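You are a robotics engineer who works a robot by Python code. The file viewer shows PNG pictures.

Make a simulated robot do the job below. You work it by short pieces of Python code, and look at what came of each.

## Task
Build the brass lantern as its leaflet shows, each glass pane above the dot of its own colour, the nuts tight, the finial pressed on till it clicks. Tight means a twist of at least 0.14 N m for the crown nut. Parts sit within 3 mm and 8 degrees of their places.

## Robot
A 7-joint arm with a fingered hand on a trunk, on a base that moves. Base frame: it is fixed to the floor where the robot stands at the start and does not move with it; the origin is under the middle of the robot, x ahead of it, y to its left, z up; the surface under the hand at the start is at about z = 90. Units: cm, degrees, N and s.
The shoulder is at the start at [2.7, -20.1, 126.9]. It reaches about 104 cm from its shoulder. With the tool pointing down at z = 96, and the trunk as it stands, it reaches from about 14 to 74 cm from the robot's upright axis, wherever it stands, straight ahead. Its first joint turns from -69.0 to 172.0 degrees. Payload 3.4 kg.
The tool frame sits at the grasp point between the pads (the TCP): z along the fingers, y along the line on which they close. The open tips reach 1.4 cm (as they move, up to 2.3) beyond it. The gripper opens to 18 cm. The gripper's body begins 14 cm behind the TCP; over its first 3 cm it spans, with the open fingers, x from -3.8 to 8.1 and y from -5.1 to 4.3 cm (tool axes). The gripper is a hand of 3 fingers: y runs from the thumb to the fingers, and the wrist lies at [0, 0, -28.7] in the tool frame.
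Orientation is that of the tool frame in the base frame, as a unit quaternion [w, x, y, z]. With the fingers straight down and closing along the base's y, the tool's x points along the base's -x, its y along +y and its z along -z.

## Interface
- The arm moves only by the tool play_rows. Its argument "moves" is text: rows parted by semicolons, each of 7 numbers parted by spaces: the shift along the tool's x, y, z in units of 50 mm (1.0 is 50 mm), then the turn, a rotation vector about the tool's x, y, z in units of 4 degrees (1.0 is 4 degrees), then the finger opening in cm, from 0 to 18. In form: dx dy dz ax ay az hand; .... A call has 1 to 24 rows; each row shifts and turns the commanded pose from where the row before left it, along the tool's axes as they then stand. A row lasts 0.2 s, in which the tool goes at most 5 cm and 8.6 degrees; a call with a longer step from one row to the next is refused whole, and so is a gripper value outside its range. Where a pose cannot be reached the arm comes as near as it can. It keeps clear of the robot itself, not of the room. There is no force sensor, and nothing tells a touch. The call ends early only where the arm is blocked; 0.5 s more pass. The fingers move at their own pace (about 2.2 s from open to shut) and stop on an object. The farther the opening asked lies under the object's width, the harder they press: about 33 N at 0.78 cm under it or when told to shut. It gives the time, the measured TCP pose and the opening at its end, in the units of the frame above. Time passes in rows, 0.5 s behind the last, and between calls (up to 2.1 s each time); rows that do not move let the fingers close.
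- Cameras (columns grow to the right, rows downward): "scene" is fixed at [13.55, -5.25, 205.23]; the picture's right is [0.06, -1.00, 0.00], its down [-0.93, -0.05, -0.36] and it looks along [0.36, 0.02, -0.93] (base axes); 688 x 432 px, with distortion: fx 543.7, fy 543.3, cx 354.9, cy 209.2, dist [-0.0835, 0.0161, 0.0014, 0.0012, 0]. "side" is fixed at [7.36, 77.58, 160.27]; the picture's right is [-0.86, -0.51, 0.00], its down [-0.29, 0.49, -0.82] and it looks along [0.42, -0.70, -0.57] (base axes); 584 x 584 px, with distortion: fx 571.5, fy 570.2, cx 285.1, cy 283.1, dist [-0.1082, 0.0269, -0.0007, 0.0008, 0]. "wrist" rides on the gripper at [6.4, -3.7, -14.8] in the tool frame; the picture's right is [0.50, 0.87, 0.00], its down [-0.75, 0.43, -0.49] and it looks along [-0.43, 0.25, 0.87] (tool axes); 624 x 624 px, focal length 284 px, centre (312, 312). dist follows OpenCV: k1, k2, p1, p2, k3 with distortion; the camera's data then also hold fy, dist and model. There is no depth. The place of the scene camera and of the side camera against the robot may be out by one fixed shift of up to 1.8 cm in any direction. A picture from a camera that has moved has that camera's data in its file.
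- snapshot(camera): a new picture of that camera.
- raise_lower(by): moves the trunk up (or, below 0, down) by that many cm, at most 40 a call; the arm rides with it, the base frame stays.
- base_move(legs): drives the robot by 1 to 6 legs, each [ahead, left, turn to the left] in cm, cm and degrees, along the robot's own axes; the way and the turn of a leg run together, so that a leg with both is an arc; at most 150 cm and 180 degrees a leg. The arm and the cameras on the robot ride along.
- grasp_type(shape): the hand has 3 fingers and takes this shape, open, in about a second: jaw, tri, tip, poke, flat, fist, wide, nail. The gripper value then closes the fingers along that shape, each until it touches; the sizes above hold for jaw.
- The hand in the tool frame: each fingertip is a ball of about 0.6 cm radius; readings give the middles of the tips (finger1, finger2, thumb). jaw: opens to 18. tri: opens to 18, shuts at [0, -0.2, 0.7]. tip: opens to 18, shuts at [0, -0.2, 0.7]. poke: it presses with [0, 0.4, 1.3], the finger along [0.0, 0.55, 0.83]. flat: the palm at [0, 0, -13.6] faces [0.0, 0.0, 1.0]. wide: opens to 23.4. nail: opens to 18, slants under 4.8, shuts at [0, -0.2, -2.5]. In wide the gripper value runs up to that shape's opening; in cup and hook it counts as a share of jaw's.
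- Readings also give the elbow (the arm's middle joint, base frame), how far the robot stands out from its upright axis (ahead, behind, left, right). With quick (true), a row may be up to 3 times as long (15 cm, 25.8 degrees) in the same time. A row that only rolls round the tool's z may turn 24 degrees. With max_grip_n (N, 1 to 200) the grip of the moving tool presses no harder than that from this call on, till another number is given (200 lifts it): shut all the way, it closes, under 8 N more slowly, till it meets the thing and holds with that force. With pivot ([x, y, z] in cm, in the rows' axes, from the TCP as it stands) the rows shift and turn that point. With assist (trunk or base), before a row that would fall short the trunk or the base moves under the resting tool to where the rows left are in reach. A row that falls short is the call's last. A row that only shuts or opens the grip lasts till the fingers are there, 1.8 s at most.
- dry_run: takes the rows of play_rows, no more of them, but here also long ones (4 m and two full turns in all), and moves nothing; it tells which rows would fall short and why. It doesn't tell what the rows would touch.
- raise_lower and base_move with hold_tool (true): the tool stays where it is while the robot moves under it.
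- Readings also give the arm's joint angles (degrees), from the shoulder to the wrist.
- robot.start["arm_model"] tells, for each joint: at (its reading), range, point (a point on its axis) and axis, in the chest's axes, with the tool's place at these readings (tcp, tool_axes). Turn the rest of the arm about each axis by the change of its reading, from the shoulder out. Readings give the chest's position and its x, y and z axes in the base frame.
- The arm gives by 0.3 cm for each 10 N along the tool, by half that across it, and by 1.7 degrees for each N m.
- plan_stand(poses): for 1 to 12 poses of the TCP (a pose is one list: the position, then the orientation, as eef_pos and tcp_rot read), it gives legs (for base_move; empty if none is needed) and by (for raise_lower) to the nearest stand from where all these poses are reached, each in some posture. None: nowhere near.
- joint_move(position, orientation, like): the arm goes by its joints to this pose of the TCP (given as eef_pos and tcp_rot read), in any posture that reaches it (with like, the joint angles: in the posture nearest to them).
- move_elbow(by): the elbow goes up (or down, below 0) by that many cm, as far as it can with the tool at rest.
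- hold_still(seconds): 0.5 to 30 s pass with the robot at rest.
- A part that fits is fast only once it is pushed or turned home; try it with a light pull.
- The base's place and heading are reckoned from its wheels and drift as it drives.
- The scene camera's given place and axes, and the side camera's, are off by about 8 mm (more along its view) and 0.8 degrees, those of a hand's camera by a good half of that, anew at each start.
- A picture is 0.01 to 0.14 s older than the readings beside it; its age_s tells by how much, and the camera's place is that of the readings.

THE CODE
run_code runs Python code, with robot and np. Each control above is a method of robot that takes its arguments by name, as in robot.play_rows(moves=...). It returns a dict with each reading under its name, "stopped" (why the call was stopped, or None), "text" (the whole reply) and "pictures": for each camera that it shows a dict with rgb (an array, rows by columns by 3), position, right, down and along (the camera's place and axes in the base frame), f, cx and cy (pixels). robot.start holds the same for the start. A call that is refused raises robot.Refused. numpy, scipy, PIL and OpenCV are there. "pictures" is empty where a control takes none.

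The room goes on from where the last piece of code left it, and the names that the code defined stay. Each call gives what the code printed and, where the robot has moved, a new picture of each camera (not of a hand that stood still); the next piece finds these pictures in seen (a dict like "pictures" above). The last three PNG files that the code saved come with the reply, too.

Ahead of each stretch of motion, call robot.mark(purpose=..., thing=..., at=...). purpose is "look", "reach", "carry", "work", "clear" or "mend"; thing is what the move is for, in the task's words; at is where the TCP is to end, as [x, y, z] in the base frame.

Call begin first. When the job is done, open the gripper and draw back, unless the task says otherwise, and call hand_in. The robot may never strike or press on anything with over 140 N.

Request:
begin()

```text
The code runs in /workdir/runs/start0.
time: 0.0
eef_pos: [46.25, -18.66, 122.28]
tcp_rot: [-0.001, 0.0, 1.0, 0.001]
finger_gap: 17.97
shape: jaw
fingertips: [[8.31, 4.78, 0.71], [-8.29, 4.78, 0.71], [-0.01, -9.61, 0.7]]
joint angles: [113.8, 47.6, -84.0, 96.0, -71.9, 110.4, 142.5]
elbow: [28.54, -46.48, 137.79]
trunk travel left (down, up): [-37.5, 16.7]
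robot x, y, heading: [-0.27, 0.15, -0.1]
stands out: [57.1, 25.5, 23.7, 54.6]
chest position: [1.03, -0.52, 126.84]
chest axes: [[0.9996, 0.0001, -0.0268], [0.0, 1.0, 0.0044], [0.0268, -0.0044, 0.9996]]
at 0 s; pictures: scene, wrist, side
```

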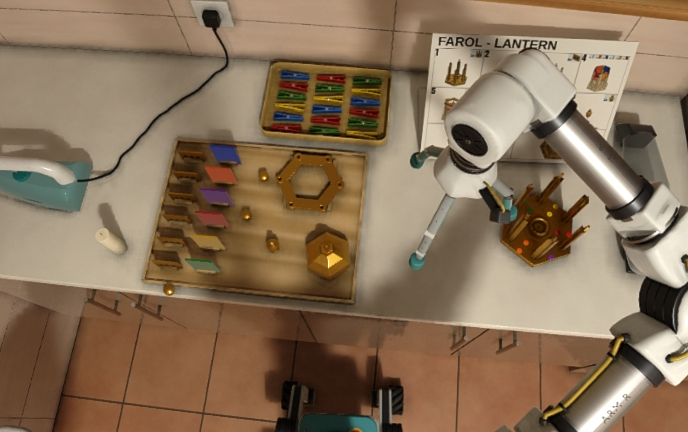

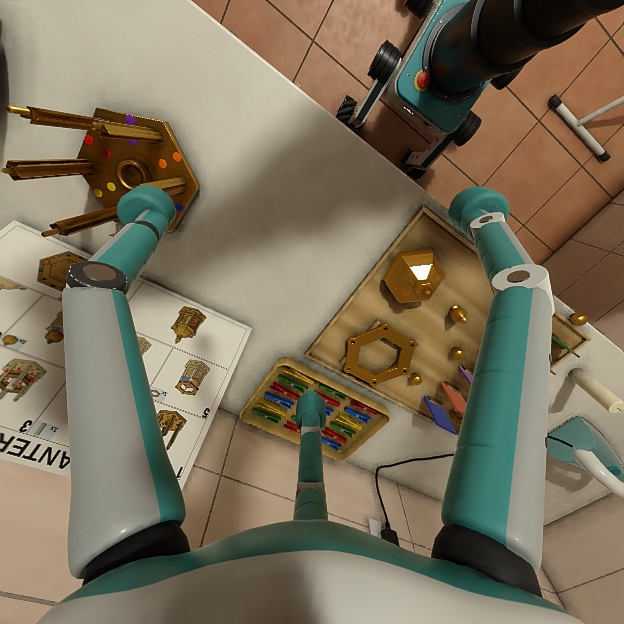

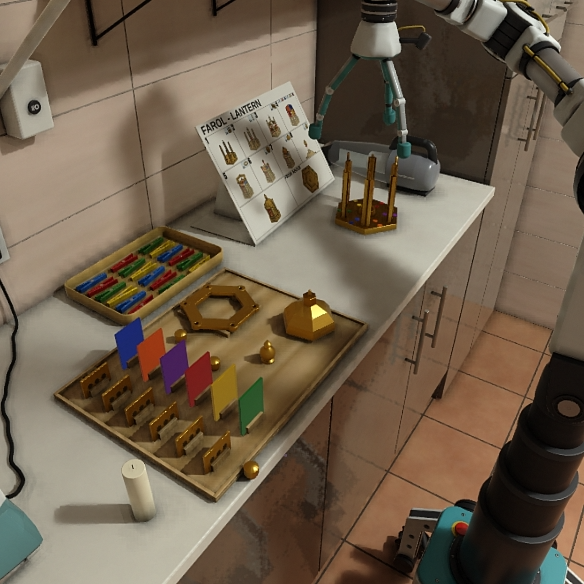

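```python
import numpy as np, cv2, json
from PIL import Image
print(robot.start.keys())
for k,v in robot.start.items():
    if k!='pictures': print(k, v)
P=robot.start['pictures']
for k,v in P.items():
    print(k,{a:(b if a!='rgb' else b.shape) for a,b in v.items()})
def crop(img,box,s,name):
    x0,y0,x1,y1=box
    im=Image.fromarray(np.asarray(img)[y0:y1,x0:x1]).resize((int((x1-x0)*s),int((y1-y0)*s)),Image.BICUBIC)
    im.save(name)
crop(P['side']['rgb'],(180,70,440,260),5,'a.png')
crop(P['scene']['rgb'],(130,120,390,320),5,'b.png')
crop(P['wrist']['rgb'],(0,80,280,500),3,'c.png')
```

```text
dict_keys(['stopped', 'text', 'time', 'eef_pos', 'tcp_rot', 'finger_gap', 'shape', 'fingertips', 'joint angles', 'elbow', 'trunk travel left (down, up)', 'robot x, y, heading', 'stands out', 'chest position', 'chest axes', 'pictures', 'arm_model'])
stopped None
text time: 0.0
eef_pos: [46.25, -18.66, 122.28]
tcp_rot: [-0.001, 0.0, 1.0, 0.001]
finger_gap: 17.97
shape: jaw
fingertips: [[8.31, 4.78, 0.71], [-8.29, 4.78, 0.71], [-0.01, -9.61, 0.7]]
joint angles: [113.8, 47.6, -84.0, 96.0, -71.9, 110.4, 142.5]
elbow: [28.54, -46.48, 137.79]
trunk travel left (down, up): [-37.5, 16.7]
robot x, y, heading: [-0.27, 0.15, -0.1]
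stands out: [57.1, 25.5, 23.7, 54.6]
chest position: [1.03, -0.52, 126.84]
chest axes: [[0.9996, 0.0001, -0.0268], [0.0, 1.0, 0.0044], [0.0268, -0.0044, 0.9996]]
time 0.0
eef_pos [46.25, -18.66, 122.28]
tcp_rot [-0.001, 0.0, 1.0, 0.001]
finger_gap 17.97
shape jaw
fingertips [[8.31, 4.78, 0.71], [-8.29, 4.78, 0.71], [-0.01, -9.61, 0.7]]
joint angles [113.8, 47.6, -84.0, 96.0, -71.9, 110.4, 142.5]
elbow [28.54, -46.48, 137.79]
trunk travel left (down, up) [-37.5, 16.7]
robot x, y, heading [-0.27, 0.15, -0.1]
stands out [57.1, 25.5, 23.7, 54.6]
chest position [1.03, -0.52, 126.84]
chest axes [[0.9996, 0.0001, -0.0268], [0.0, 1.0, 0.0044], [0.0268, -0.0044, 0.9996]]
arm_model {'at': [113.8, 47.64, -83.99, 96.01, -71.85, 110.44, 142.48], 'range': [[-66.0, 170.0], [-23.0, 147.0], [-147.0, 147.0], [2.0, 144.0], [-164.0, 164.0], [-115.0, 115.0], [-172.0, 172.0]], 'point': [[1.64, -12.05, 0.11], [1.63, -19.54, 0.14], [8.74, -28.05, 3.34], [27.35, -45.77, 12.05], [35.9, -39.43, 17.16], [44.2, -17.38, 25.67], [44.36, -17.42, 20.17]], 'axis': [[-0.0001, -1.0, 0.0044], [0.4061, -0.0041, -0.9138], [0.6157, -0.7377, 0.2769], [-0.4746, -0.0666, 0.8777], [0.5612, 0.7453, 0.36], [-0.7922, 0.6096, -0.0272], [0.0286, -0.0074, -0.9996]], 'slides': [False, False, False, False, False, False, False], 'tcp': [45.02, -17.59, -3.04], 'tool_axes': [[-0.9996, 0.0008, -0.0286], [0.001, 1.0, -0.0074], [0.0286, -0.0074, -0.9996]]}
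scene {'position': array([ 13.55,  -5.25, 205.23]), 'right': array([ 0.0588, -0.9983,  0.    ]), 'down': array([-0.9308, -0.0548, -0.3613]), 'along': array([ 0.3607,  0.0212, -0.9325]), 'f': 543.7, 'cx': 354.9, 'cy': 209.2, 'fy': 543.3, 'dist': array([-0.0835,  0.0161,  0.0014,  0.0012,  0.    ]), 'model': 'radial', 'age_s': 0.086, 'rgb': (432, 688, 3)}
wrist {'position': array([ 39.87, -22.35, 137.09]), 'right': array([-0.498 ,  0.8672,  0.002 ]), 'down': array([0.7553, 0.4325, 0.4924]), 'along': array([ 0.4261,  0.2467, -0.8703]), 'f': 284.4, 'cx': 312.0, 'cy': 312.0, 'age_s': 0.043, 'rgb': (624, 624, 3)}
side {'position': array([  7.36,  77.58, 160.27]), 'right': array([-0.8612, -0.5083,  0.    ]), 'down': array([-0.292 ,  0.4947, -0.8186]), 'along': array([ 0.4161, -0.7049, -0.5744]), 'f': 571.5, 'cx': 285.1, 'cy': 283.1, 'fy': 570.2, 'dist': array([-0.1082,  0.0269, -0.0007,  0.0008,  0.    ]), 'model': 'radial', 'age_s': 0.103, 'rgb': (584, 584, 3)}
at 0 s; pictures: a.png, b.png, c.png
```

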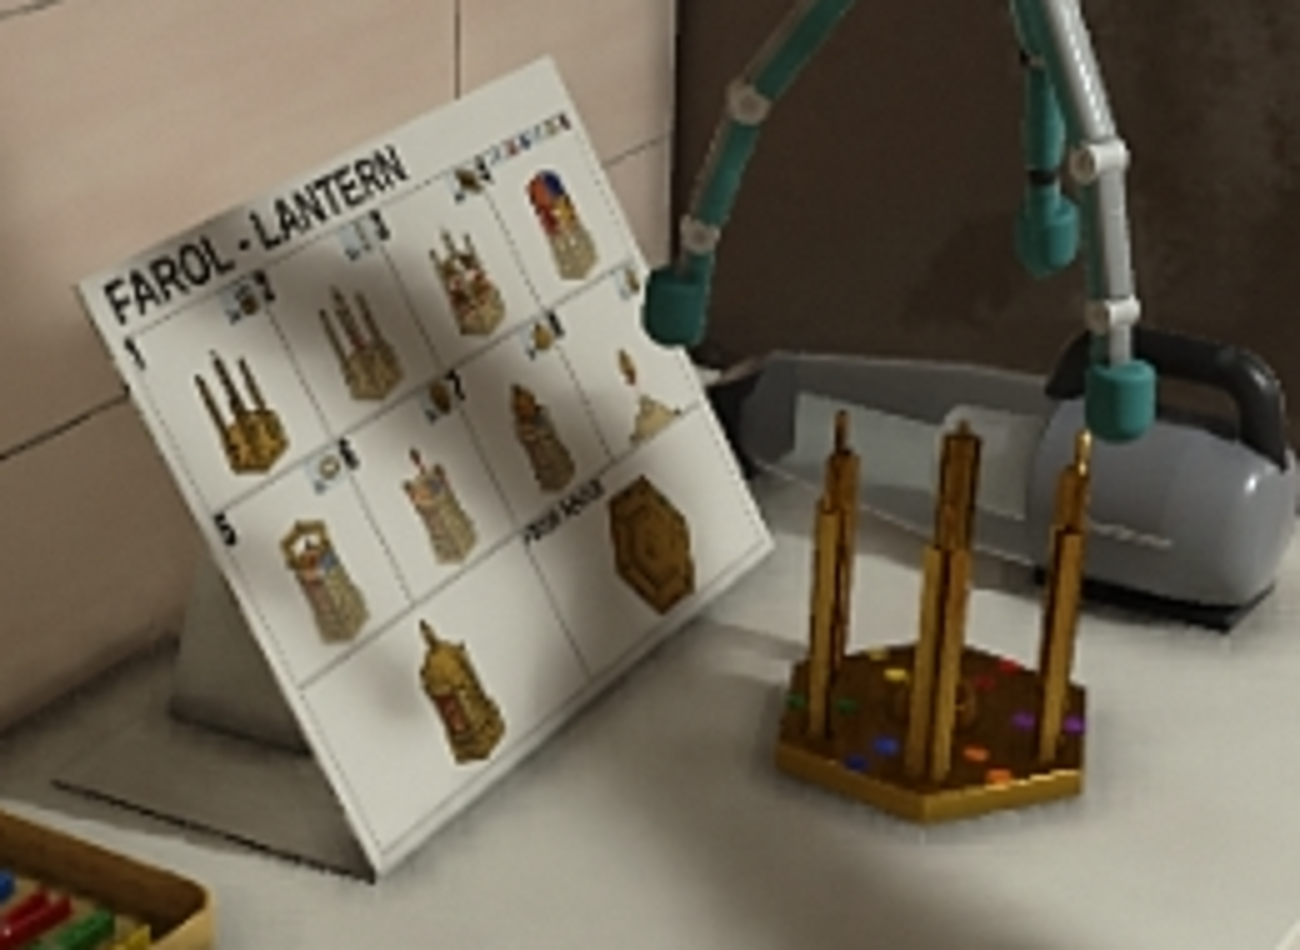

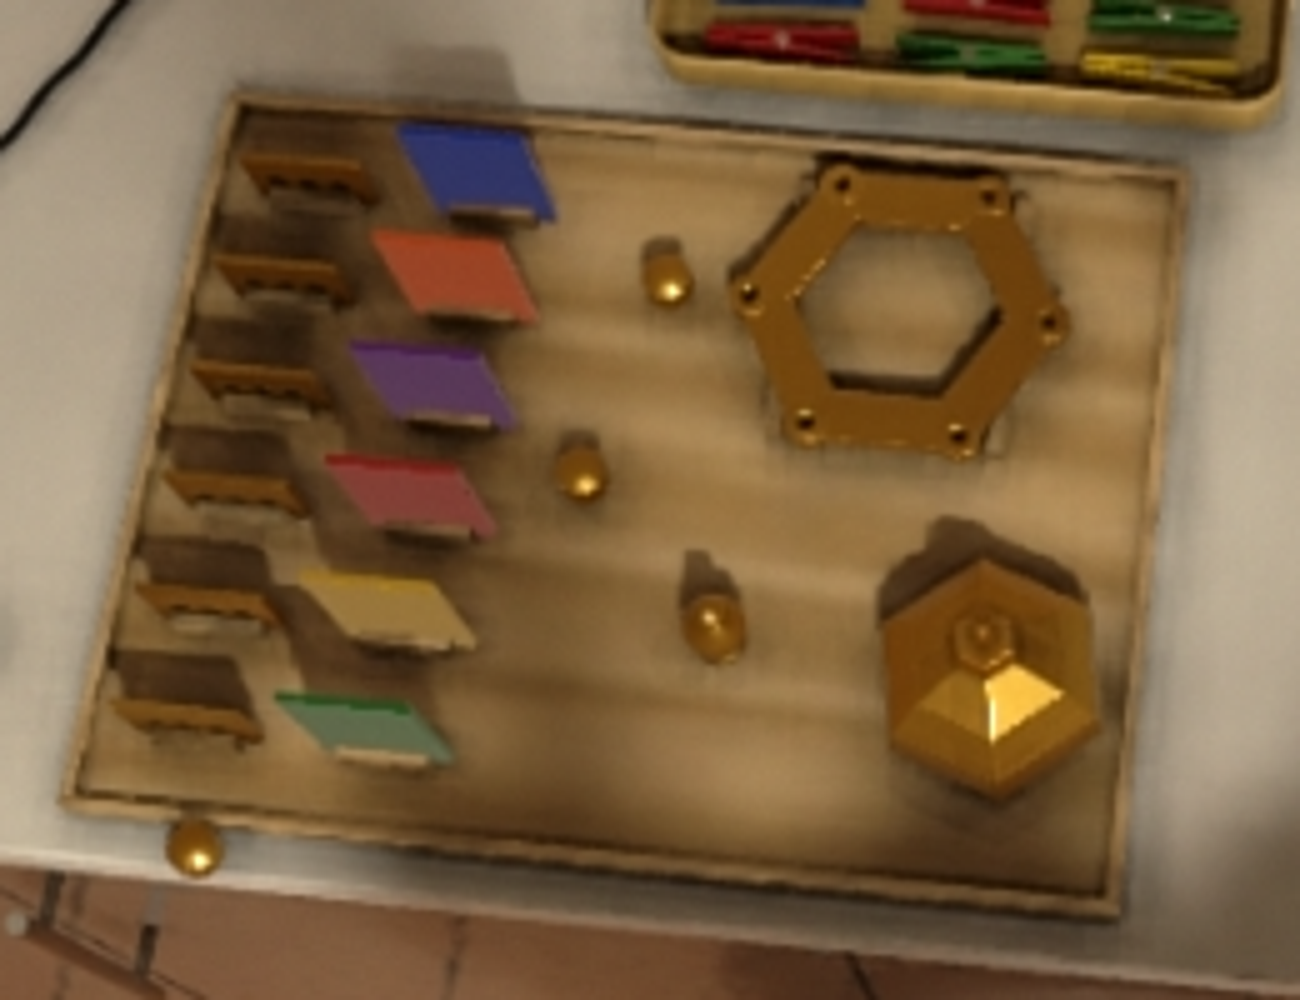

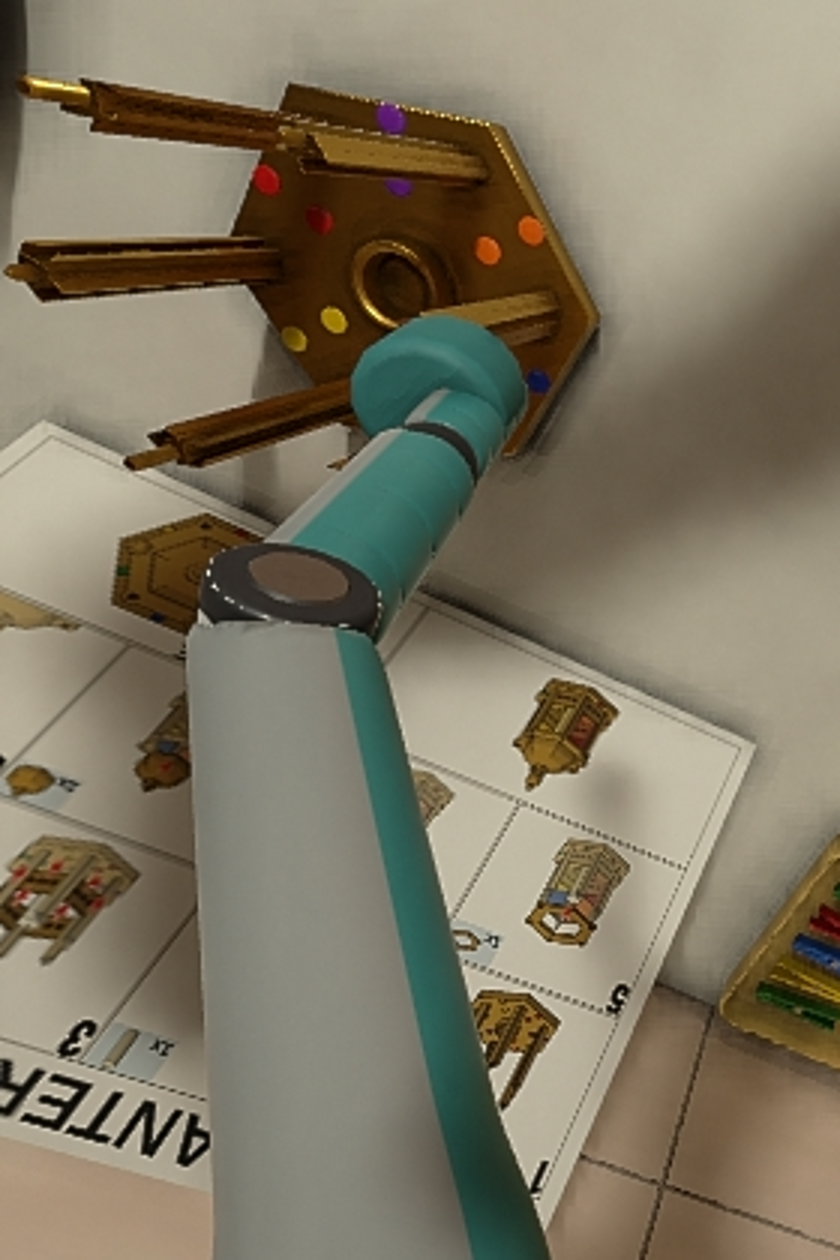

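```python
from scipy.spatial.transform import Rotation as Rot
def cam(p):
    R=np.array([p['right'],p['down'],p['along']],float)
    K=np.array([[p['f'],0,p['cx']],[0,p.get('fy',p['f']),p['cy']],[0,0,1.]])
    d=np.array(p.get('dist',np.zeros(5)),float)
    return np.array(p['position'],float),R,K,d
def ray(p,uv):
    C,R,K,d=cam(p)
    x=cv2.undistortPoints(np.array([[uv]],float),K,d)[0,0]
    v=R.T@np.array([x[0],x[1],1.]);return C,v/np.linalg.norm(v)
def onz(p,uv,z):
    C,v=ray(p,uv);return C+v*(z-C[2])/v[2]
def proj(p,X):
    C,R,K,d=cam(p);X=np.atleast_2d(np.array(X,float))
    Y=(X-C)@R.T
    uv,_=cv2.projectPoints(Y,np.zeros(3),np.zeros(3),K,d)
    return uv[:,0]
def tri(obs):
    A=np.zeros((3,3));b=np.zeros(3);rs=[]
    for p,uv in obs:
        C,v=ray(p,uv);M=np.eye(3)-np.outer(v,v);A+=M;b+=M@C;rs.append((C,M))
    X=np.linalg.solve(A,b)
    return X,[round(float(np.linalg.norm(M@(X-C))),2) for C,M in rs]
np.set_printoptions(precision=2,suppress=True)
S0,D0,W0=P['scene'],P['side'],P['wrist']
for n,a,b,c in [('ballA',(263.5,176),(180,336),(415.5,380)),('ballB',(246.5,215),(215,363),(457,353)),('ballC',(169,289.5),(251,470),(579,319)),('finial',(272.5,245),(268,353),(458,314)),('roof top',(326.5,247),(310,293),(428,292))]:
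    print(n,tri([(S0,a),(D0,b)]),tri([(S0,a),(D0,b),(W0,c)]))
print('leaflet TL',tri([(S0,(432,34)),(D0,(195,127))]),'TR',tri([(S0,(638,43)),(D0,(290,81))]))
print('leaflet BL',tri([(W0,(251,327)),(D0,(255,245))]),'BR',tri([(W0,(15,221)),(D0,(334,179))]))
print('base',onz(S0,(540,228),92),onz(W0,(133,174),92))
print('candle',onz(S0,(118,247),90),onz(D0,(143,513),90),tri([(S0,(103,235)),(D0,(133,466))]))
crop(P['side']['rgb'],(40,260,380,530),4,'a.png')
crop(P['scene']['rgb'],(400,20,688,290),4,'b.png')
crop(P['wrist']['rgb'],(300,200,624,480),4,'c.png')
```

```text
ballA (array([64.27, 18.73, 92.45]), [0.18, 0.18]) (array([65.06, 18.31, 91.62]), [0.79, 0.23, 0.67])
ballB (array([54.48, 21.33, 92.53]), [0.12, 0.12]) (array([55.28, 20.92, 91.57]), [0.83, 0.32, 0.74])
ballC (array([37.1 , 36.18, 91.6 ]), [0.37, 0.37]) (array([37.79, 36.03, 90.66]), [0.94, 0.34, 0.85])
finial (array([47.82, 14.7 , 92.77]), [0.13, 0.13]) (array([48.47, 14.29, 91.91]), [0.73, 0.31, 0.67])
roof top (array([46.24,  2.52, 98.76]), [0.13, 0.13]) (array([46.67,  2.24, 98.33]), [0.5, 0.19, 0.5])
leaflet TL (array([ 85.97, -16.51, 117.3 ]), [0.16, 0.16]) TR (array([ 86.64, -58.56, 117.38]), [0.45, 0.45])
leaflet BL (array([ 71.65, -17.71,  90.55]), [0.19, 0.19]) BR (array([ 70.81, -57.23,  92.06]), [0.11, 0.11])
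base [ 55.31 -44.    92.  ] [ 55.02 -43.02  92.  ]
candle [45.91 50.09 90.  ] [47.   49.07 90.  ] (array([ 45.8 ,  48.95, 100.84]), [0.6, 0.6])
at 0 s; pictures: a.png, b.png, c.png
```

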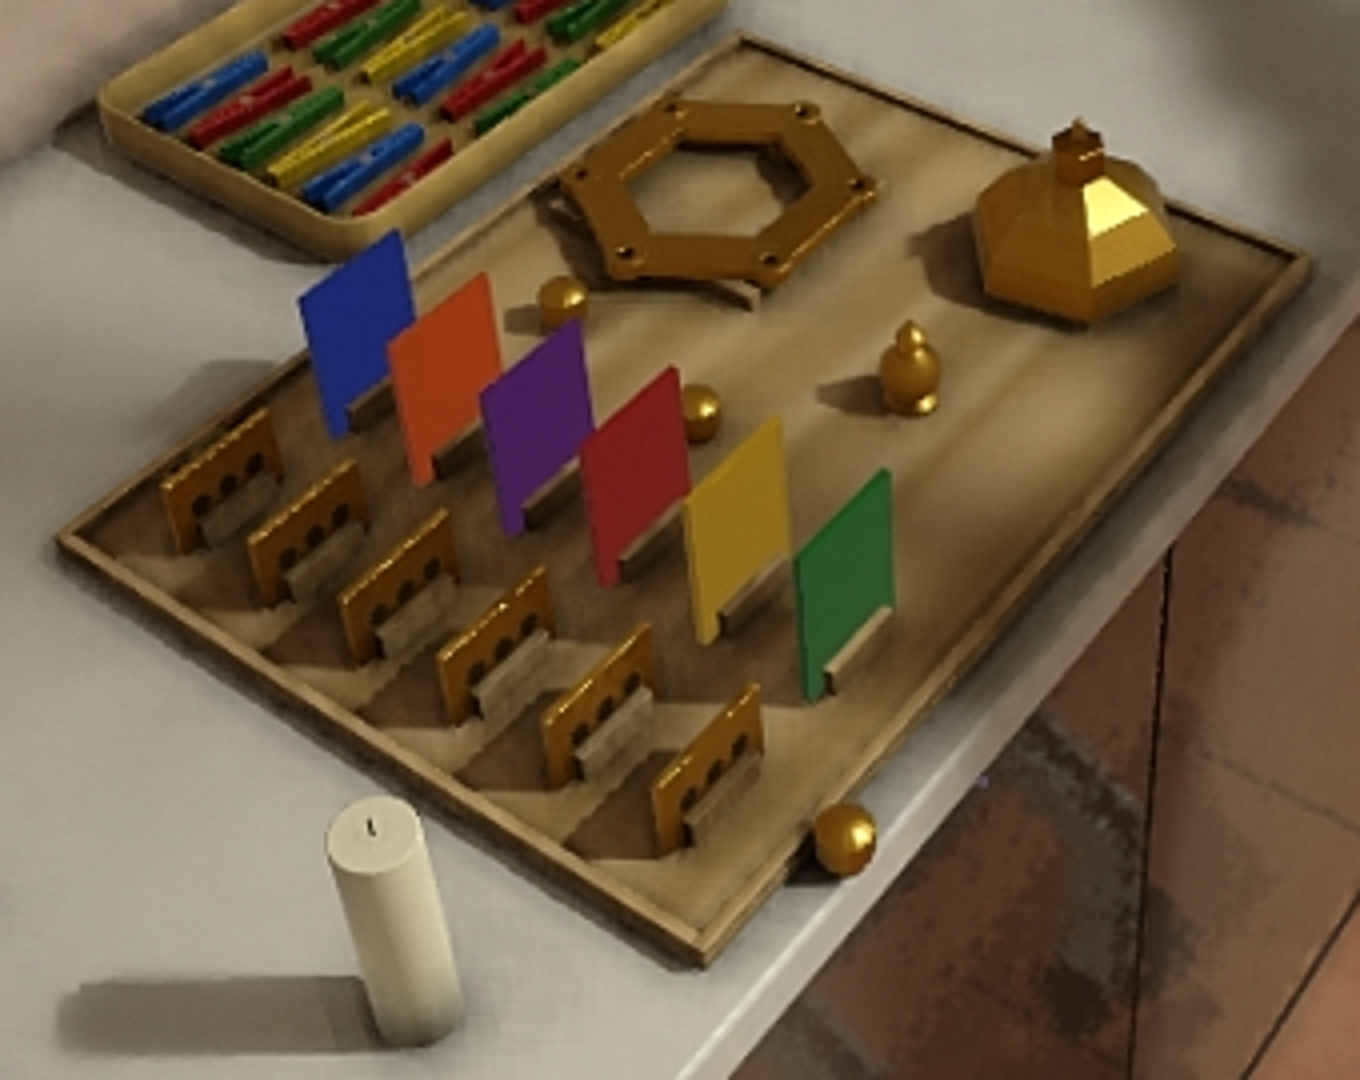

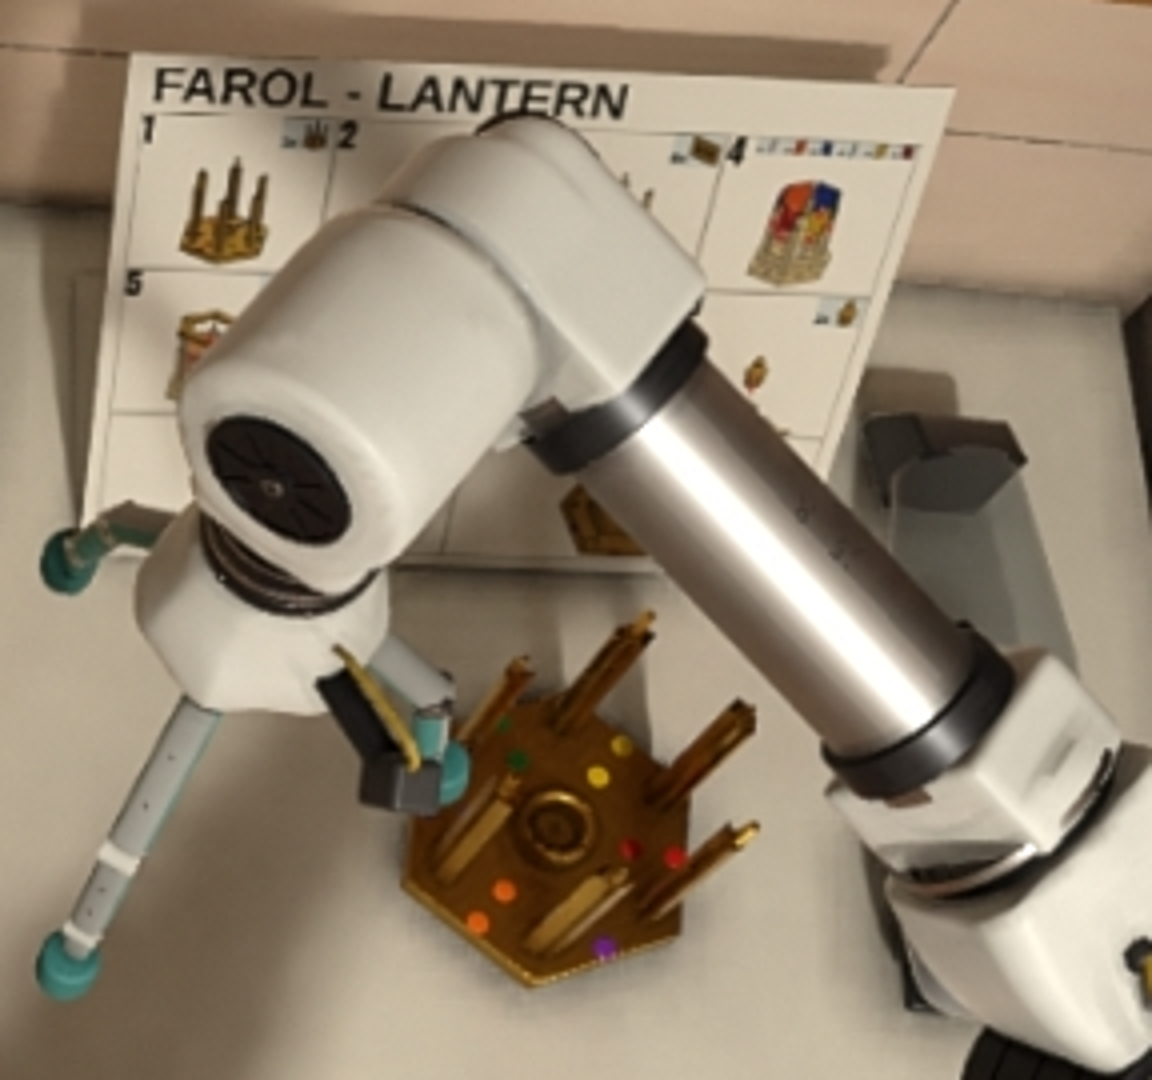

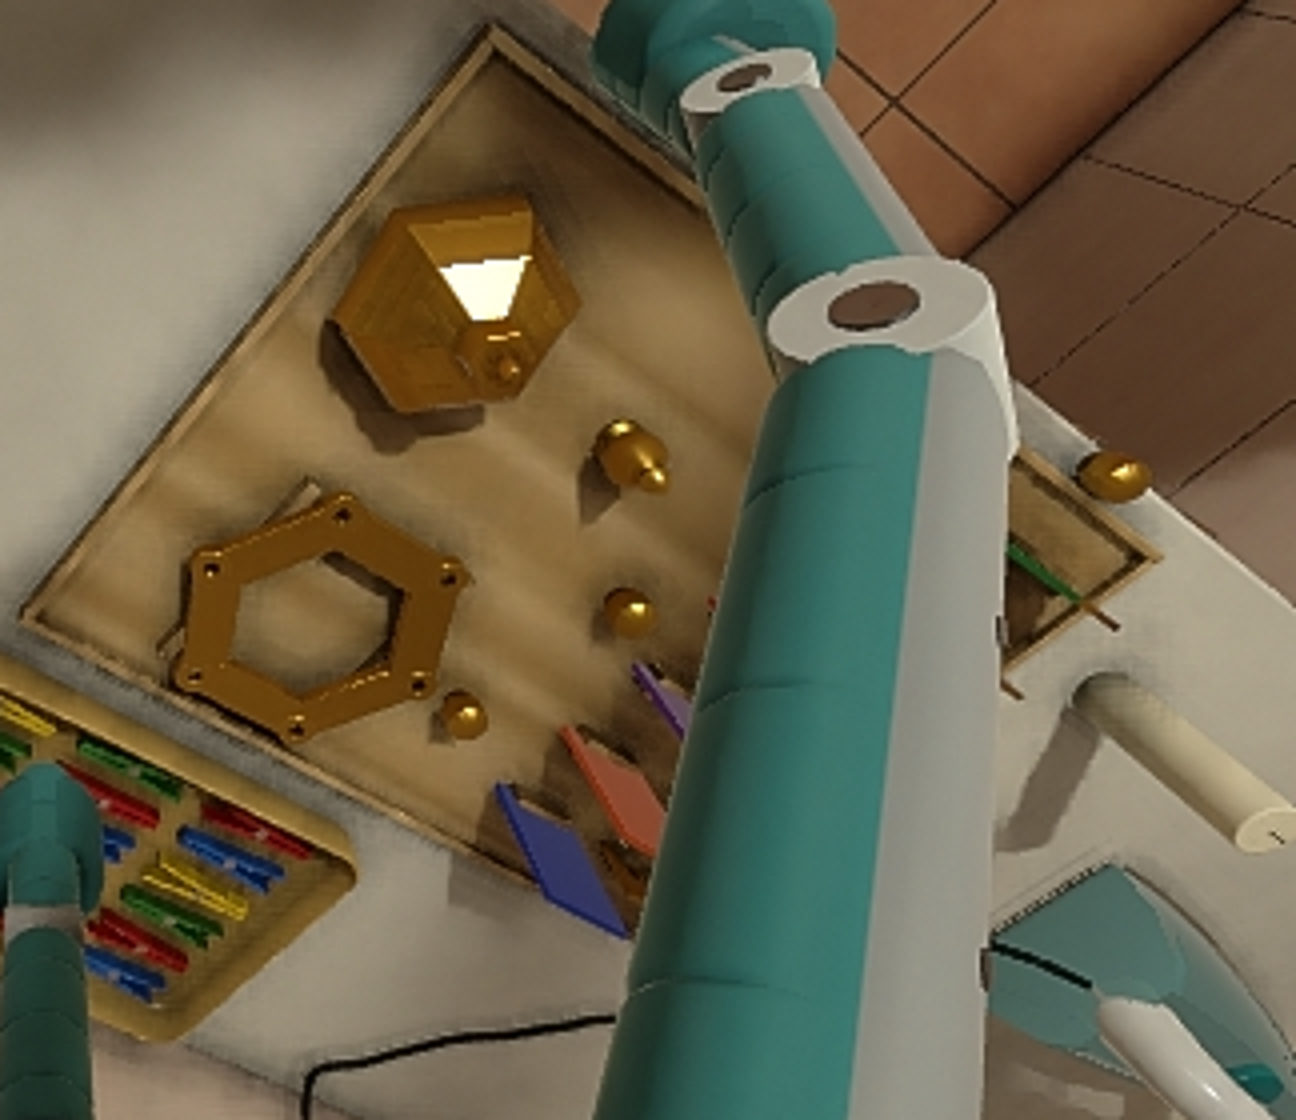

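```python
def rectify(p,O,ex,ey,w,h,s,name=None):
    u,v=np.meshgrid(np.arange(int(w*s))/s,np.arange(int(h*s))/s)
    X=np.array(O)[None]+u.reshape(-1,1)*np.array(ex)[None]+v.reshape(-1,1)*np.array(ey)[None]
    uv=fproj(p,X).reshape(u.shape+(2,)).astype(np.float32)
    im=cv2.remap(np.asarray(p['rgb']),uv[...,0],uv[...,1],cv2.INTER_CUBIC)
    if name: Image.fromarray(im).save(name)
    return im
def fproj(p,X):
    C,R,K,d=cam(p);Y=(np.atleast_2d(X)-C)@R.T
    x=Y[:,0]/Y[:,2];y=Y[:,1]/Y[:,2];r2=x*x+y*y
    k=1+d[0]*r2+d[1]*r2**2+d[4]*r2**3
    xd=x*k+2*d[2]*x*y+d[3]*(r2+2*x*x);yd=y*k+d[2]*(r2+2*y*y)+2*d[3]*x*y
    return np.c_[K[0,0]*xd+K[0,2],K[1,1]*yd+K[1,2]]
TL=np.array([85.97,-16.51,117.3]);TR=np.array([86.4,-58,117.38]);BL=np.array([71.3,-17.2,91.])
ex=(TR-TL)/np.linalg.norm(TR-TL);ey=(BL-TL);ey-=ex*(ey@ex);ey/=np.linalg.norm(ey)
for p,n in ((S0,'a.png'),(D0,'b.png'),(W0,'c.png')):
    rectify(p,TL-ex*2-ey*2,ex,ey,46,35,30,n)
print('front wheels',onz(S0,(290,381),8),onz(S0,(392,386),8))
print('counter edge',onz(S0,(0,277),90),onz(S0,(300,311),90),onz(S0,(600,338),90))
```

```text
front wheels [24.24 18.11  8.  ] [ 24.72 -17.51   8.  ]
counter edge [37.18 76.16 90.  ] [34.26  7.66 90.  ] [ 31.97 -56.18  90.  ]
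at 0 s; pictures: a.png, b.png, c.png
```

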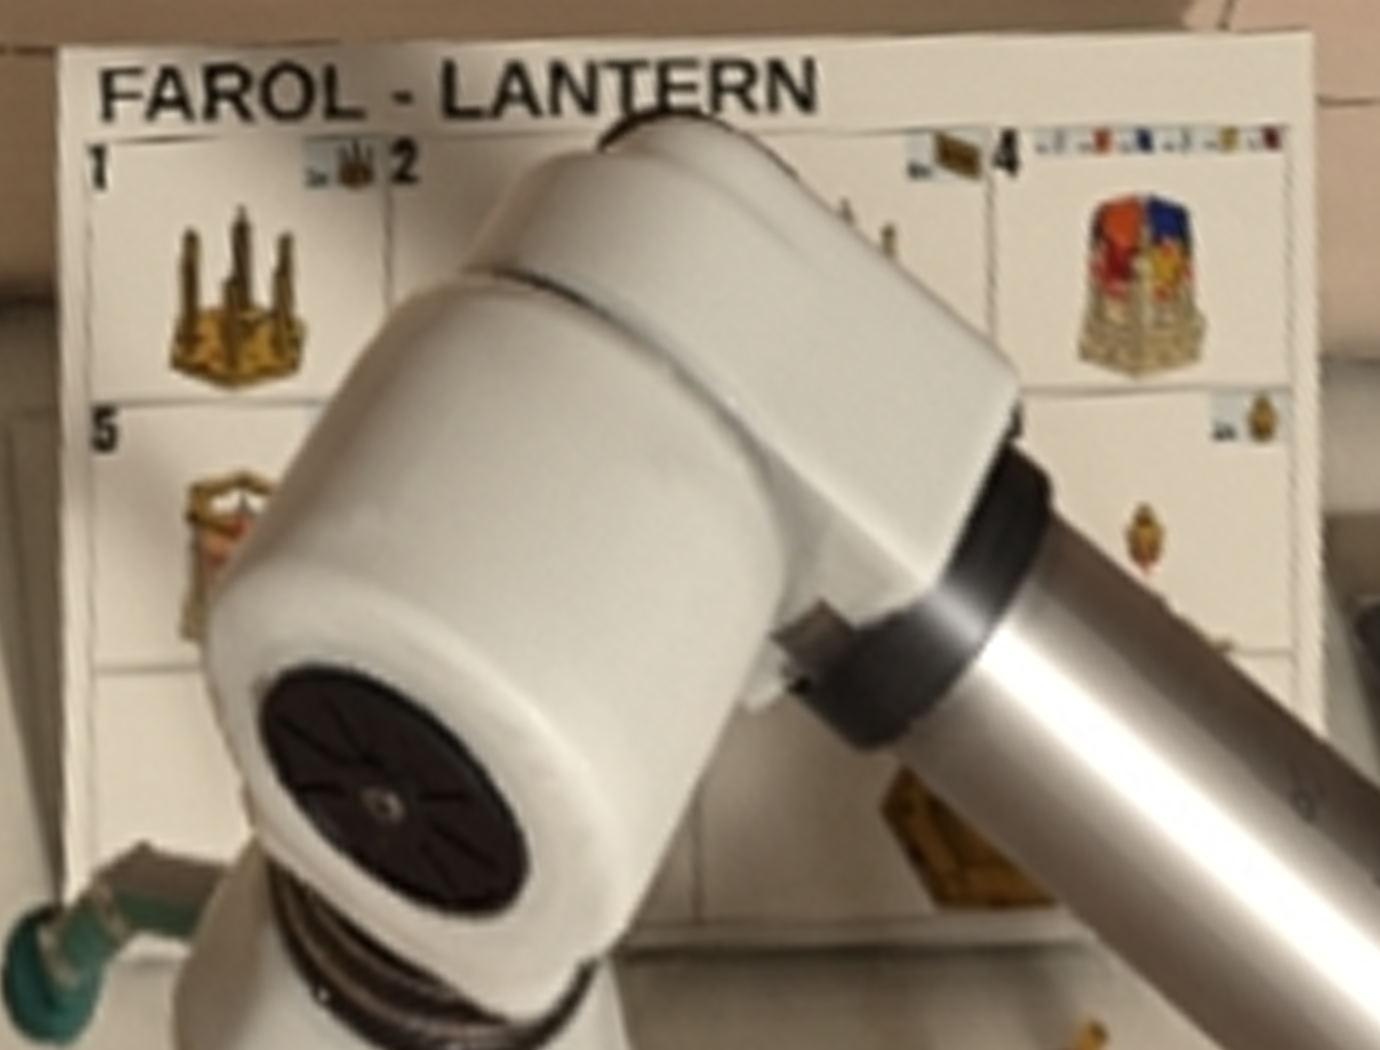

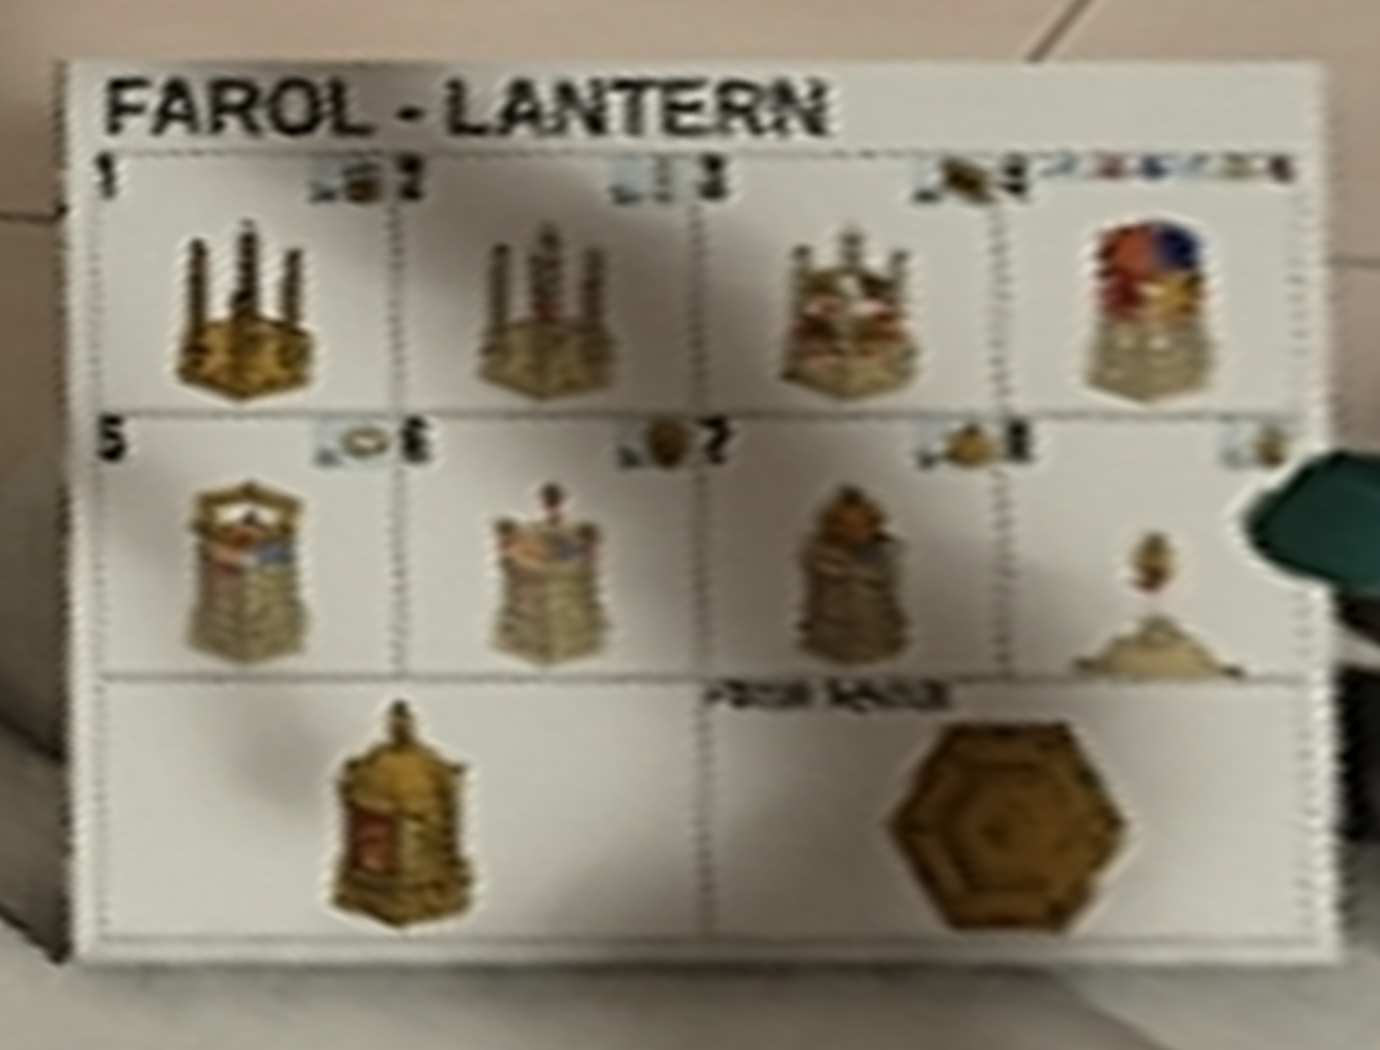

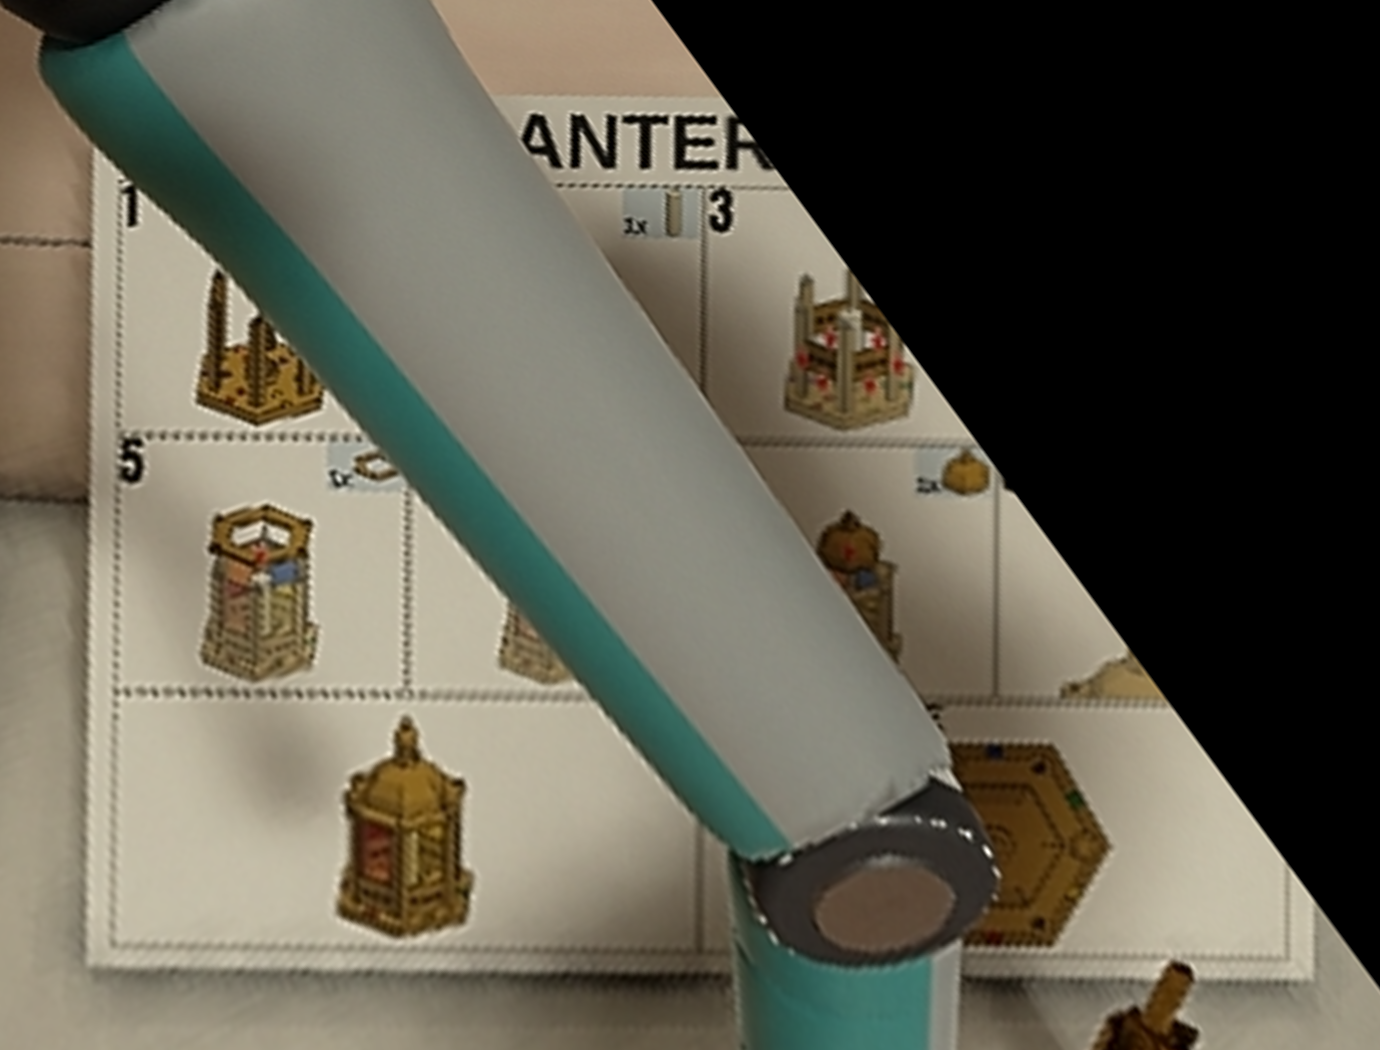

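```python
def RofQ(q): return Rot.from_quat([q[1],q[2],q[3],q[0]]).as_matrix()
def QofR(R):
    q=Rot.from_matrix(R).as_quat();return [float(q[3]),float(q[0]),float(q[1]),float(q[2])]
def mcrop(p,box,s,name,pts=None,lines=None,grid=0,gain=1.0,gamma=1.0):
    x0,y0,x1,y1=[int(b) for b in box]
    src=np.asarray(p['rgb'])
    M=np.array([[s,0,-x0*s+(s-1)/2],[0,s,-y0*s+(s-1)/2]],float)
    im=cv2.warpAffine(src,M,(int((x1-x0)*s),int((y1-y0)*s)),flags=cv2.INTER_CUBIC)
    if gain!=1 or gamma!=1: im=np.clip(255*(im/255.*gain)**gamma,0,255).astype(np.uint8)
    f=lambda uv:(int(round((uv[0]*s+M[0,2])*16)),int(round((uv[1]*s+M[1,2])*16)))
    if grid:
        for u in range((x0//grid+1)*grid,x1,grid):
            a=f((u,y0))[0]//16;cv2.line(im,(a,0),(a,10),(255,255,0),1);cv2.putText(im,str(u),(a-14,24),0,0.45,(0,255,255),1)
            for v in range((y0//grid+1)*grid,y1,grid):
                cv2.circle(im,f((u,v)),16,(0,255,255),-1,shift=4)
        for v in range((y0//grid+1)*grid,y1,grid):
            a=f((x0,v))[1]//16;cv2.line(im,(0,a),(10,a),(255,255,0),1);cv2.putText(im,str(v),(12,a+5),0,0.45,(0,255,255),1)
    if pts is not None:
        for uv in fproj(p,np.array(pts,float)):
            if np.all(np.abs(uv)<5000): cv2.circle(im,f(uv),48,(255,0,255),1,cv2.LINE_AA,shift=4)
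    if lines is not None:
        for L in lines:
            uv=fproj(p,np.array(L,float))
            for a,b in zip(uv[:-1],uv[1:]):
                if np.all(np.abs(np.r_[a,b])<5000): cv2.line(im,f(a),f(b),(0,255,0),1,cv2.LINE_AA,shift=4)
    if name: Image.fromarray(im).save(name)
    return im
st=robot.start
R0=RofQ(st['tcp_rot']);p0=np.array(st['eef_pos'])
tips=p0+np.array(st['fingertips'])@R0.T
mcrop(D0,(295,0,445,170),7,'a.png',pts=tips)
a=mcrop(W0,(100,170,200,290),6,None,pts=tips);b=mcrop(W0,(440,170,540,290),6,None,pts=tips);c=mcrop(W0,(270,380,350,500),6,None,pts=tips)
Image.fromarray(np.hstack([a,b,c])).save('b.png')
mcrop(S0,(395,120,545,285),7,'c.png',pts=tips)
Cw=R0.T@(W0['position']-p0);Rw=np.array([W0['right'],W0['down'],W0['along']])@R0
np.set_printoptions(precision=3,suppress=True)
print(Cw,Rw)
print([m for m in dir(robot) if not m.startswith('_')])
```

```text
[  6.41   -3.66  -14.805] [[ 0.498  0.867  0.001]
 [-0.754  0.433 -0.493]
 [-0.428  0.245  0.87 ]]
['Refused', 'start']
at 0 s; pictures: a.png, b.png, c.png
```

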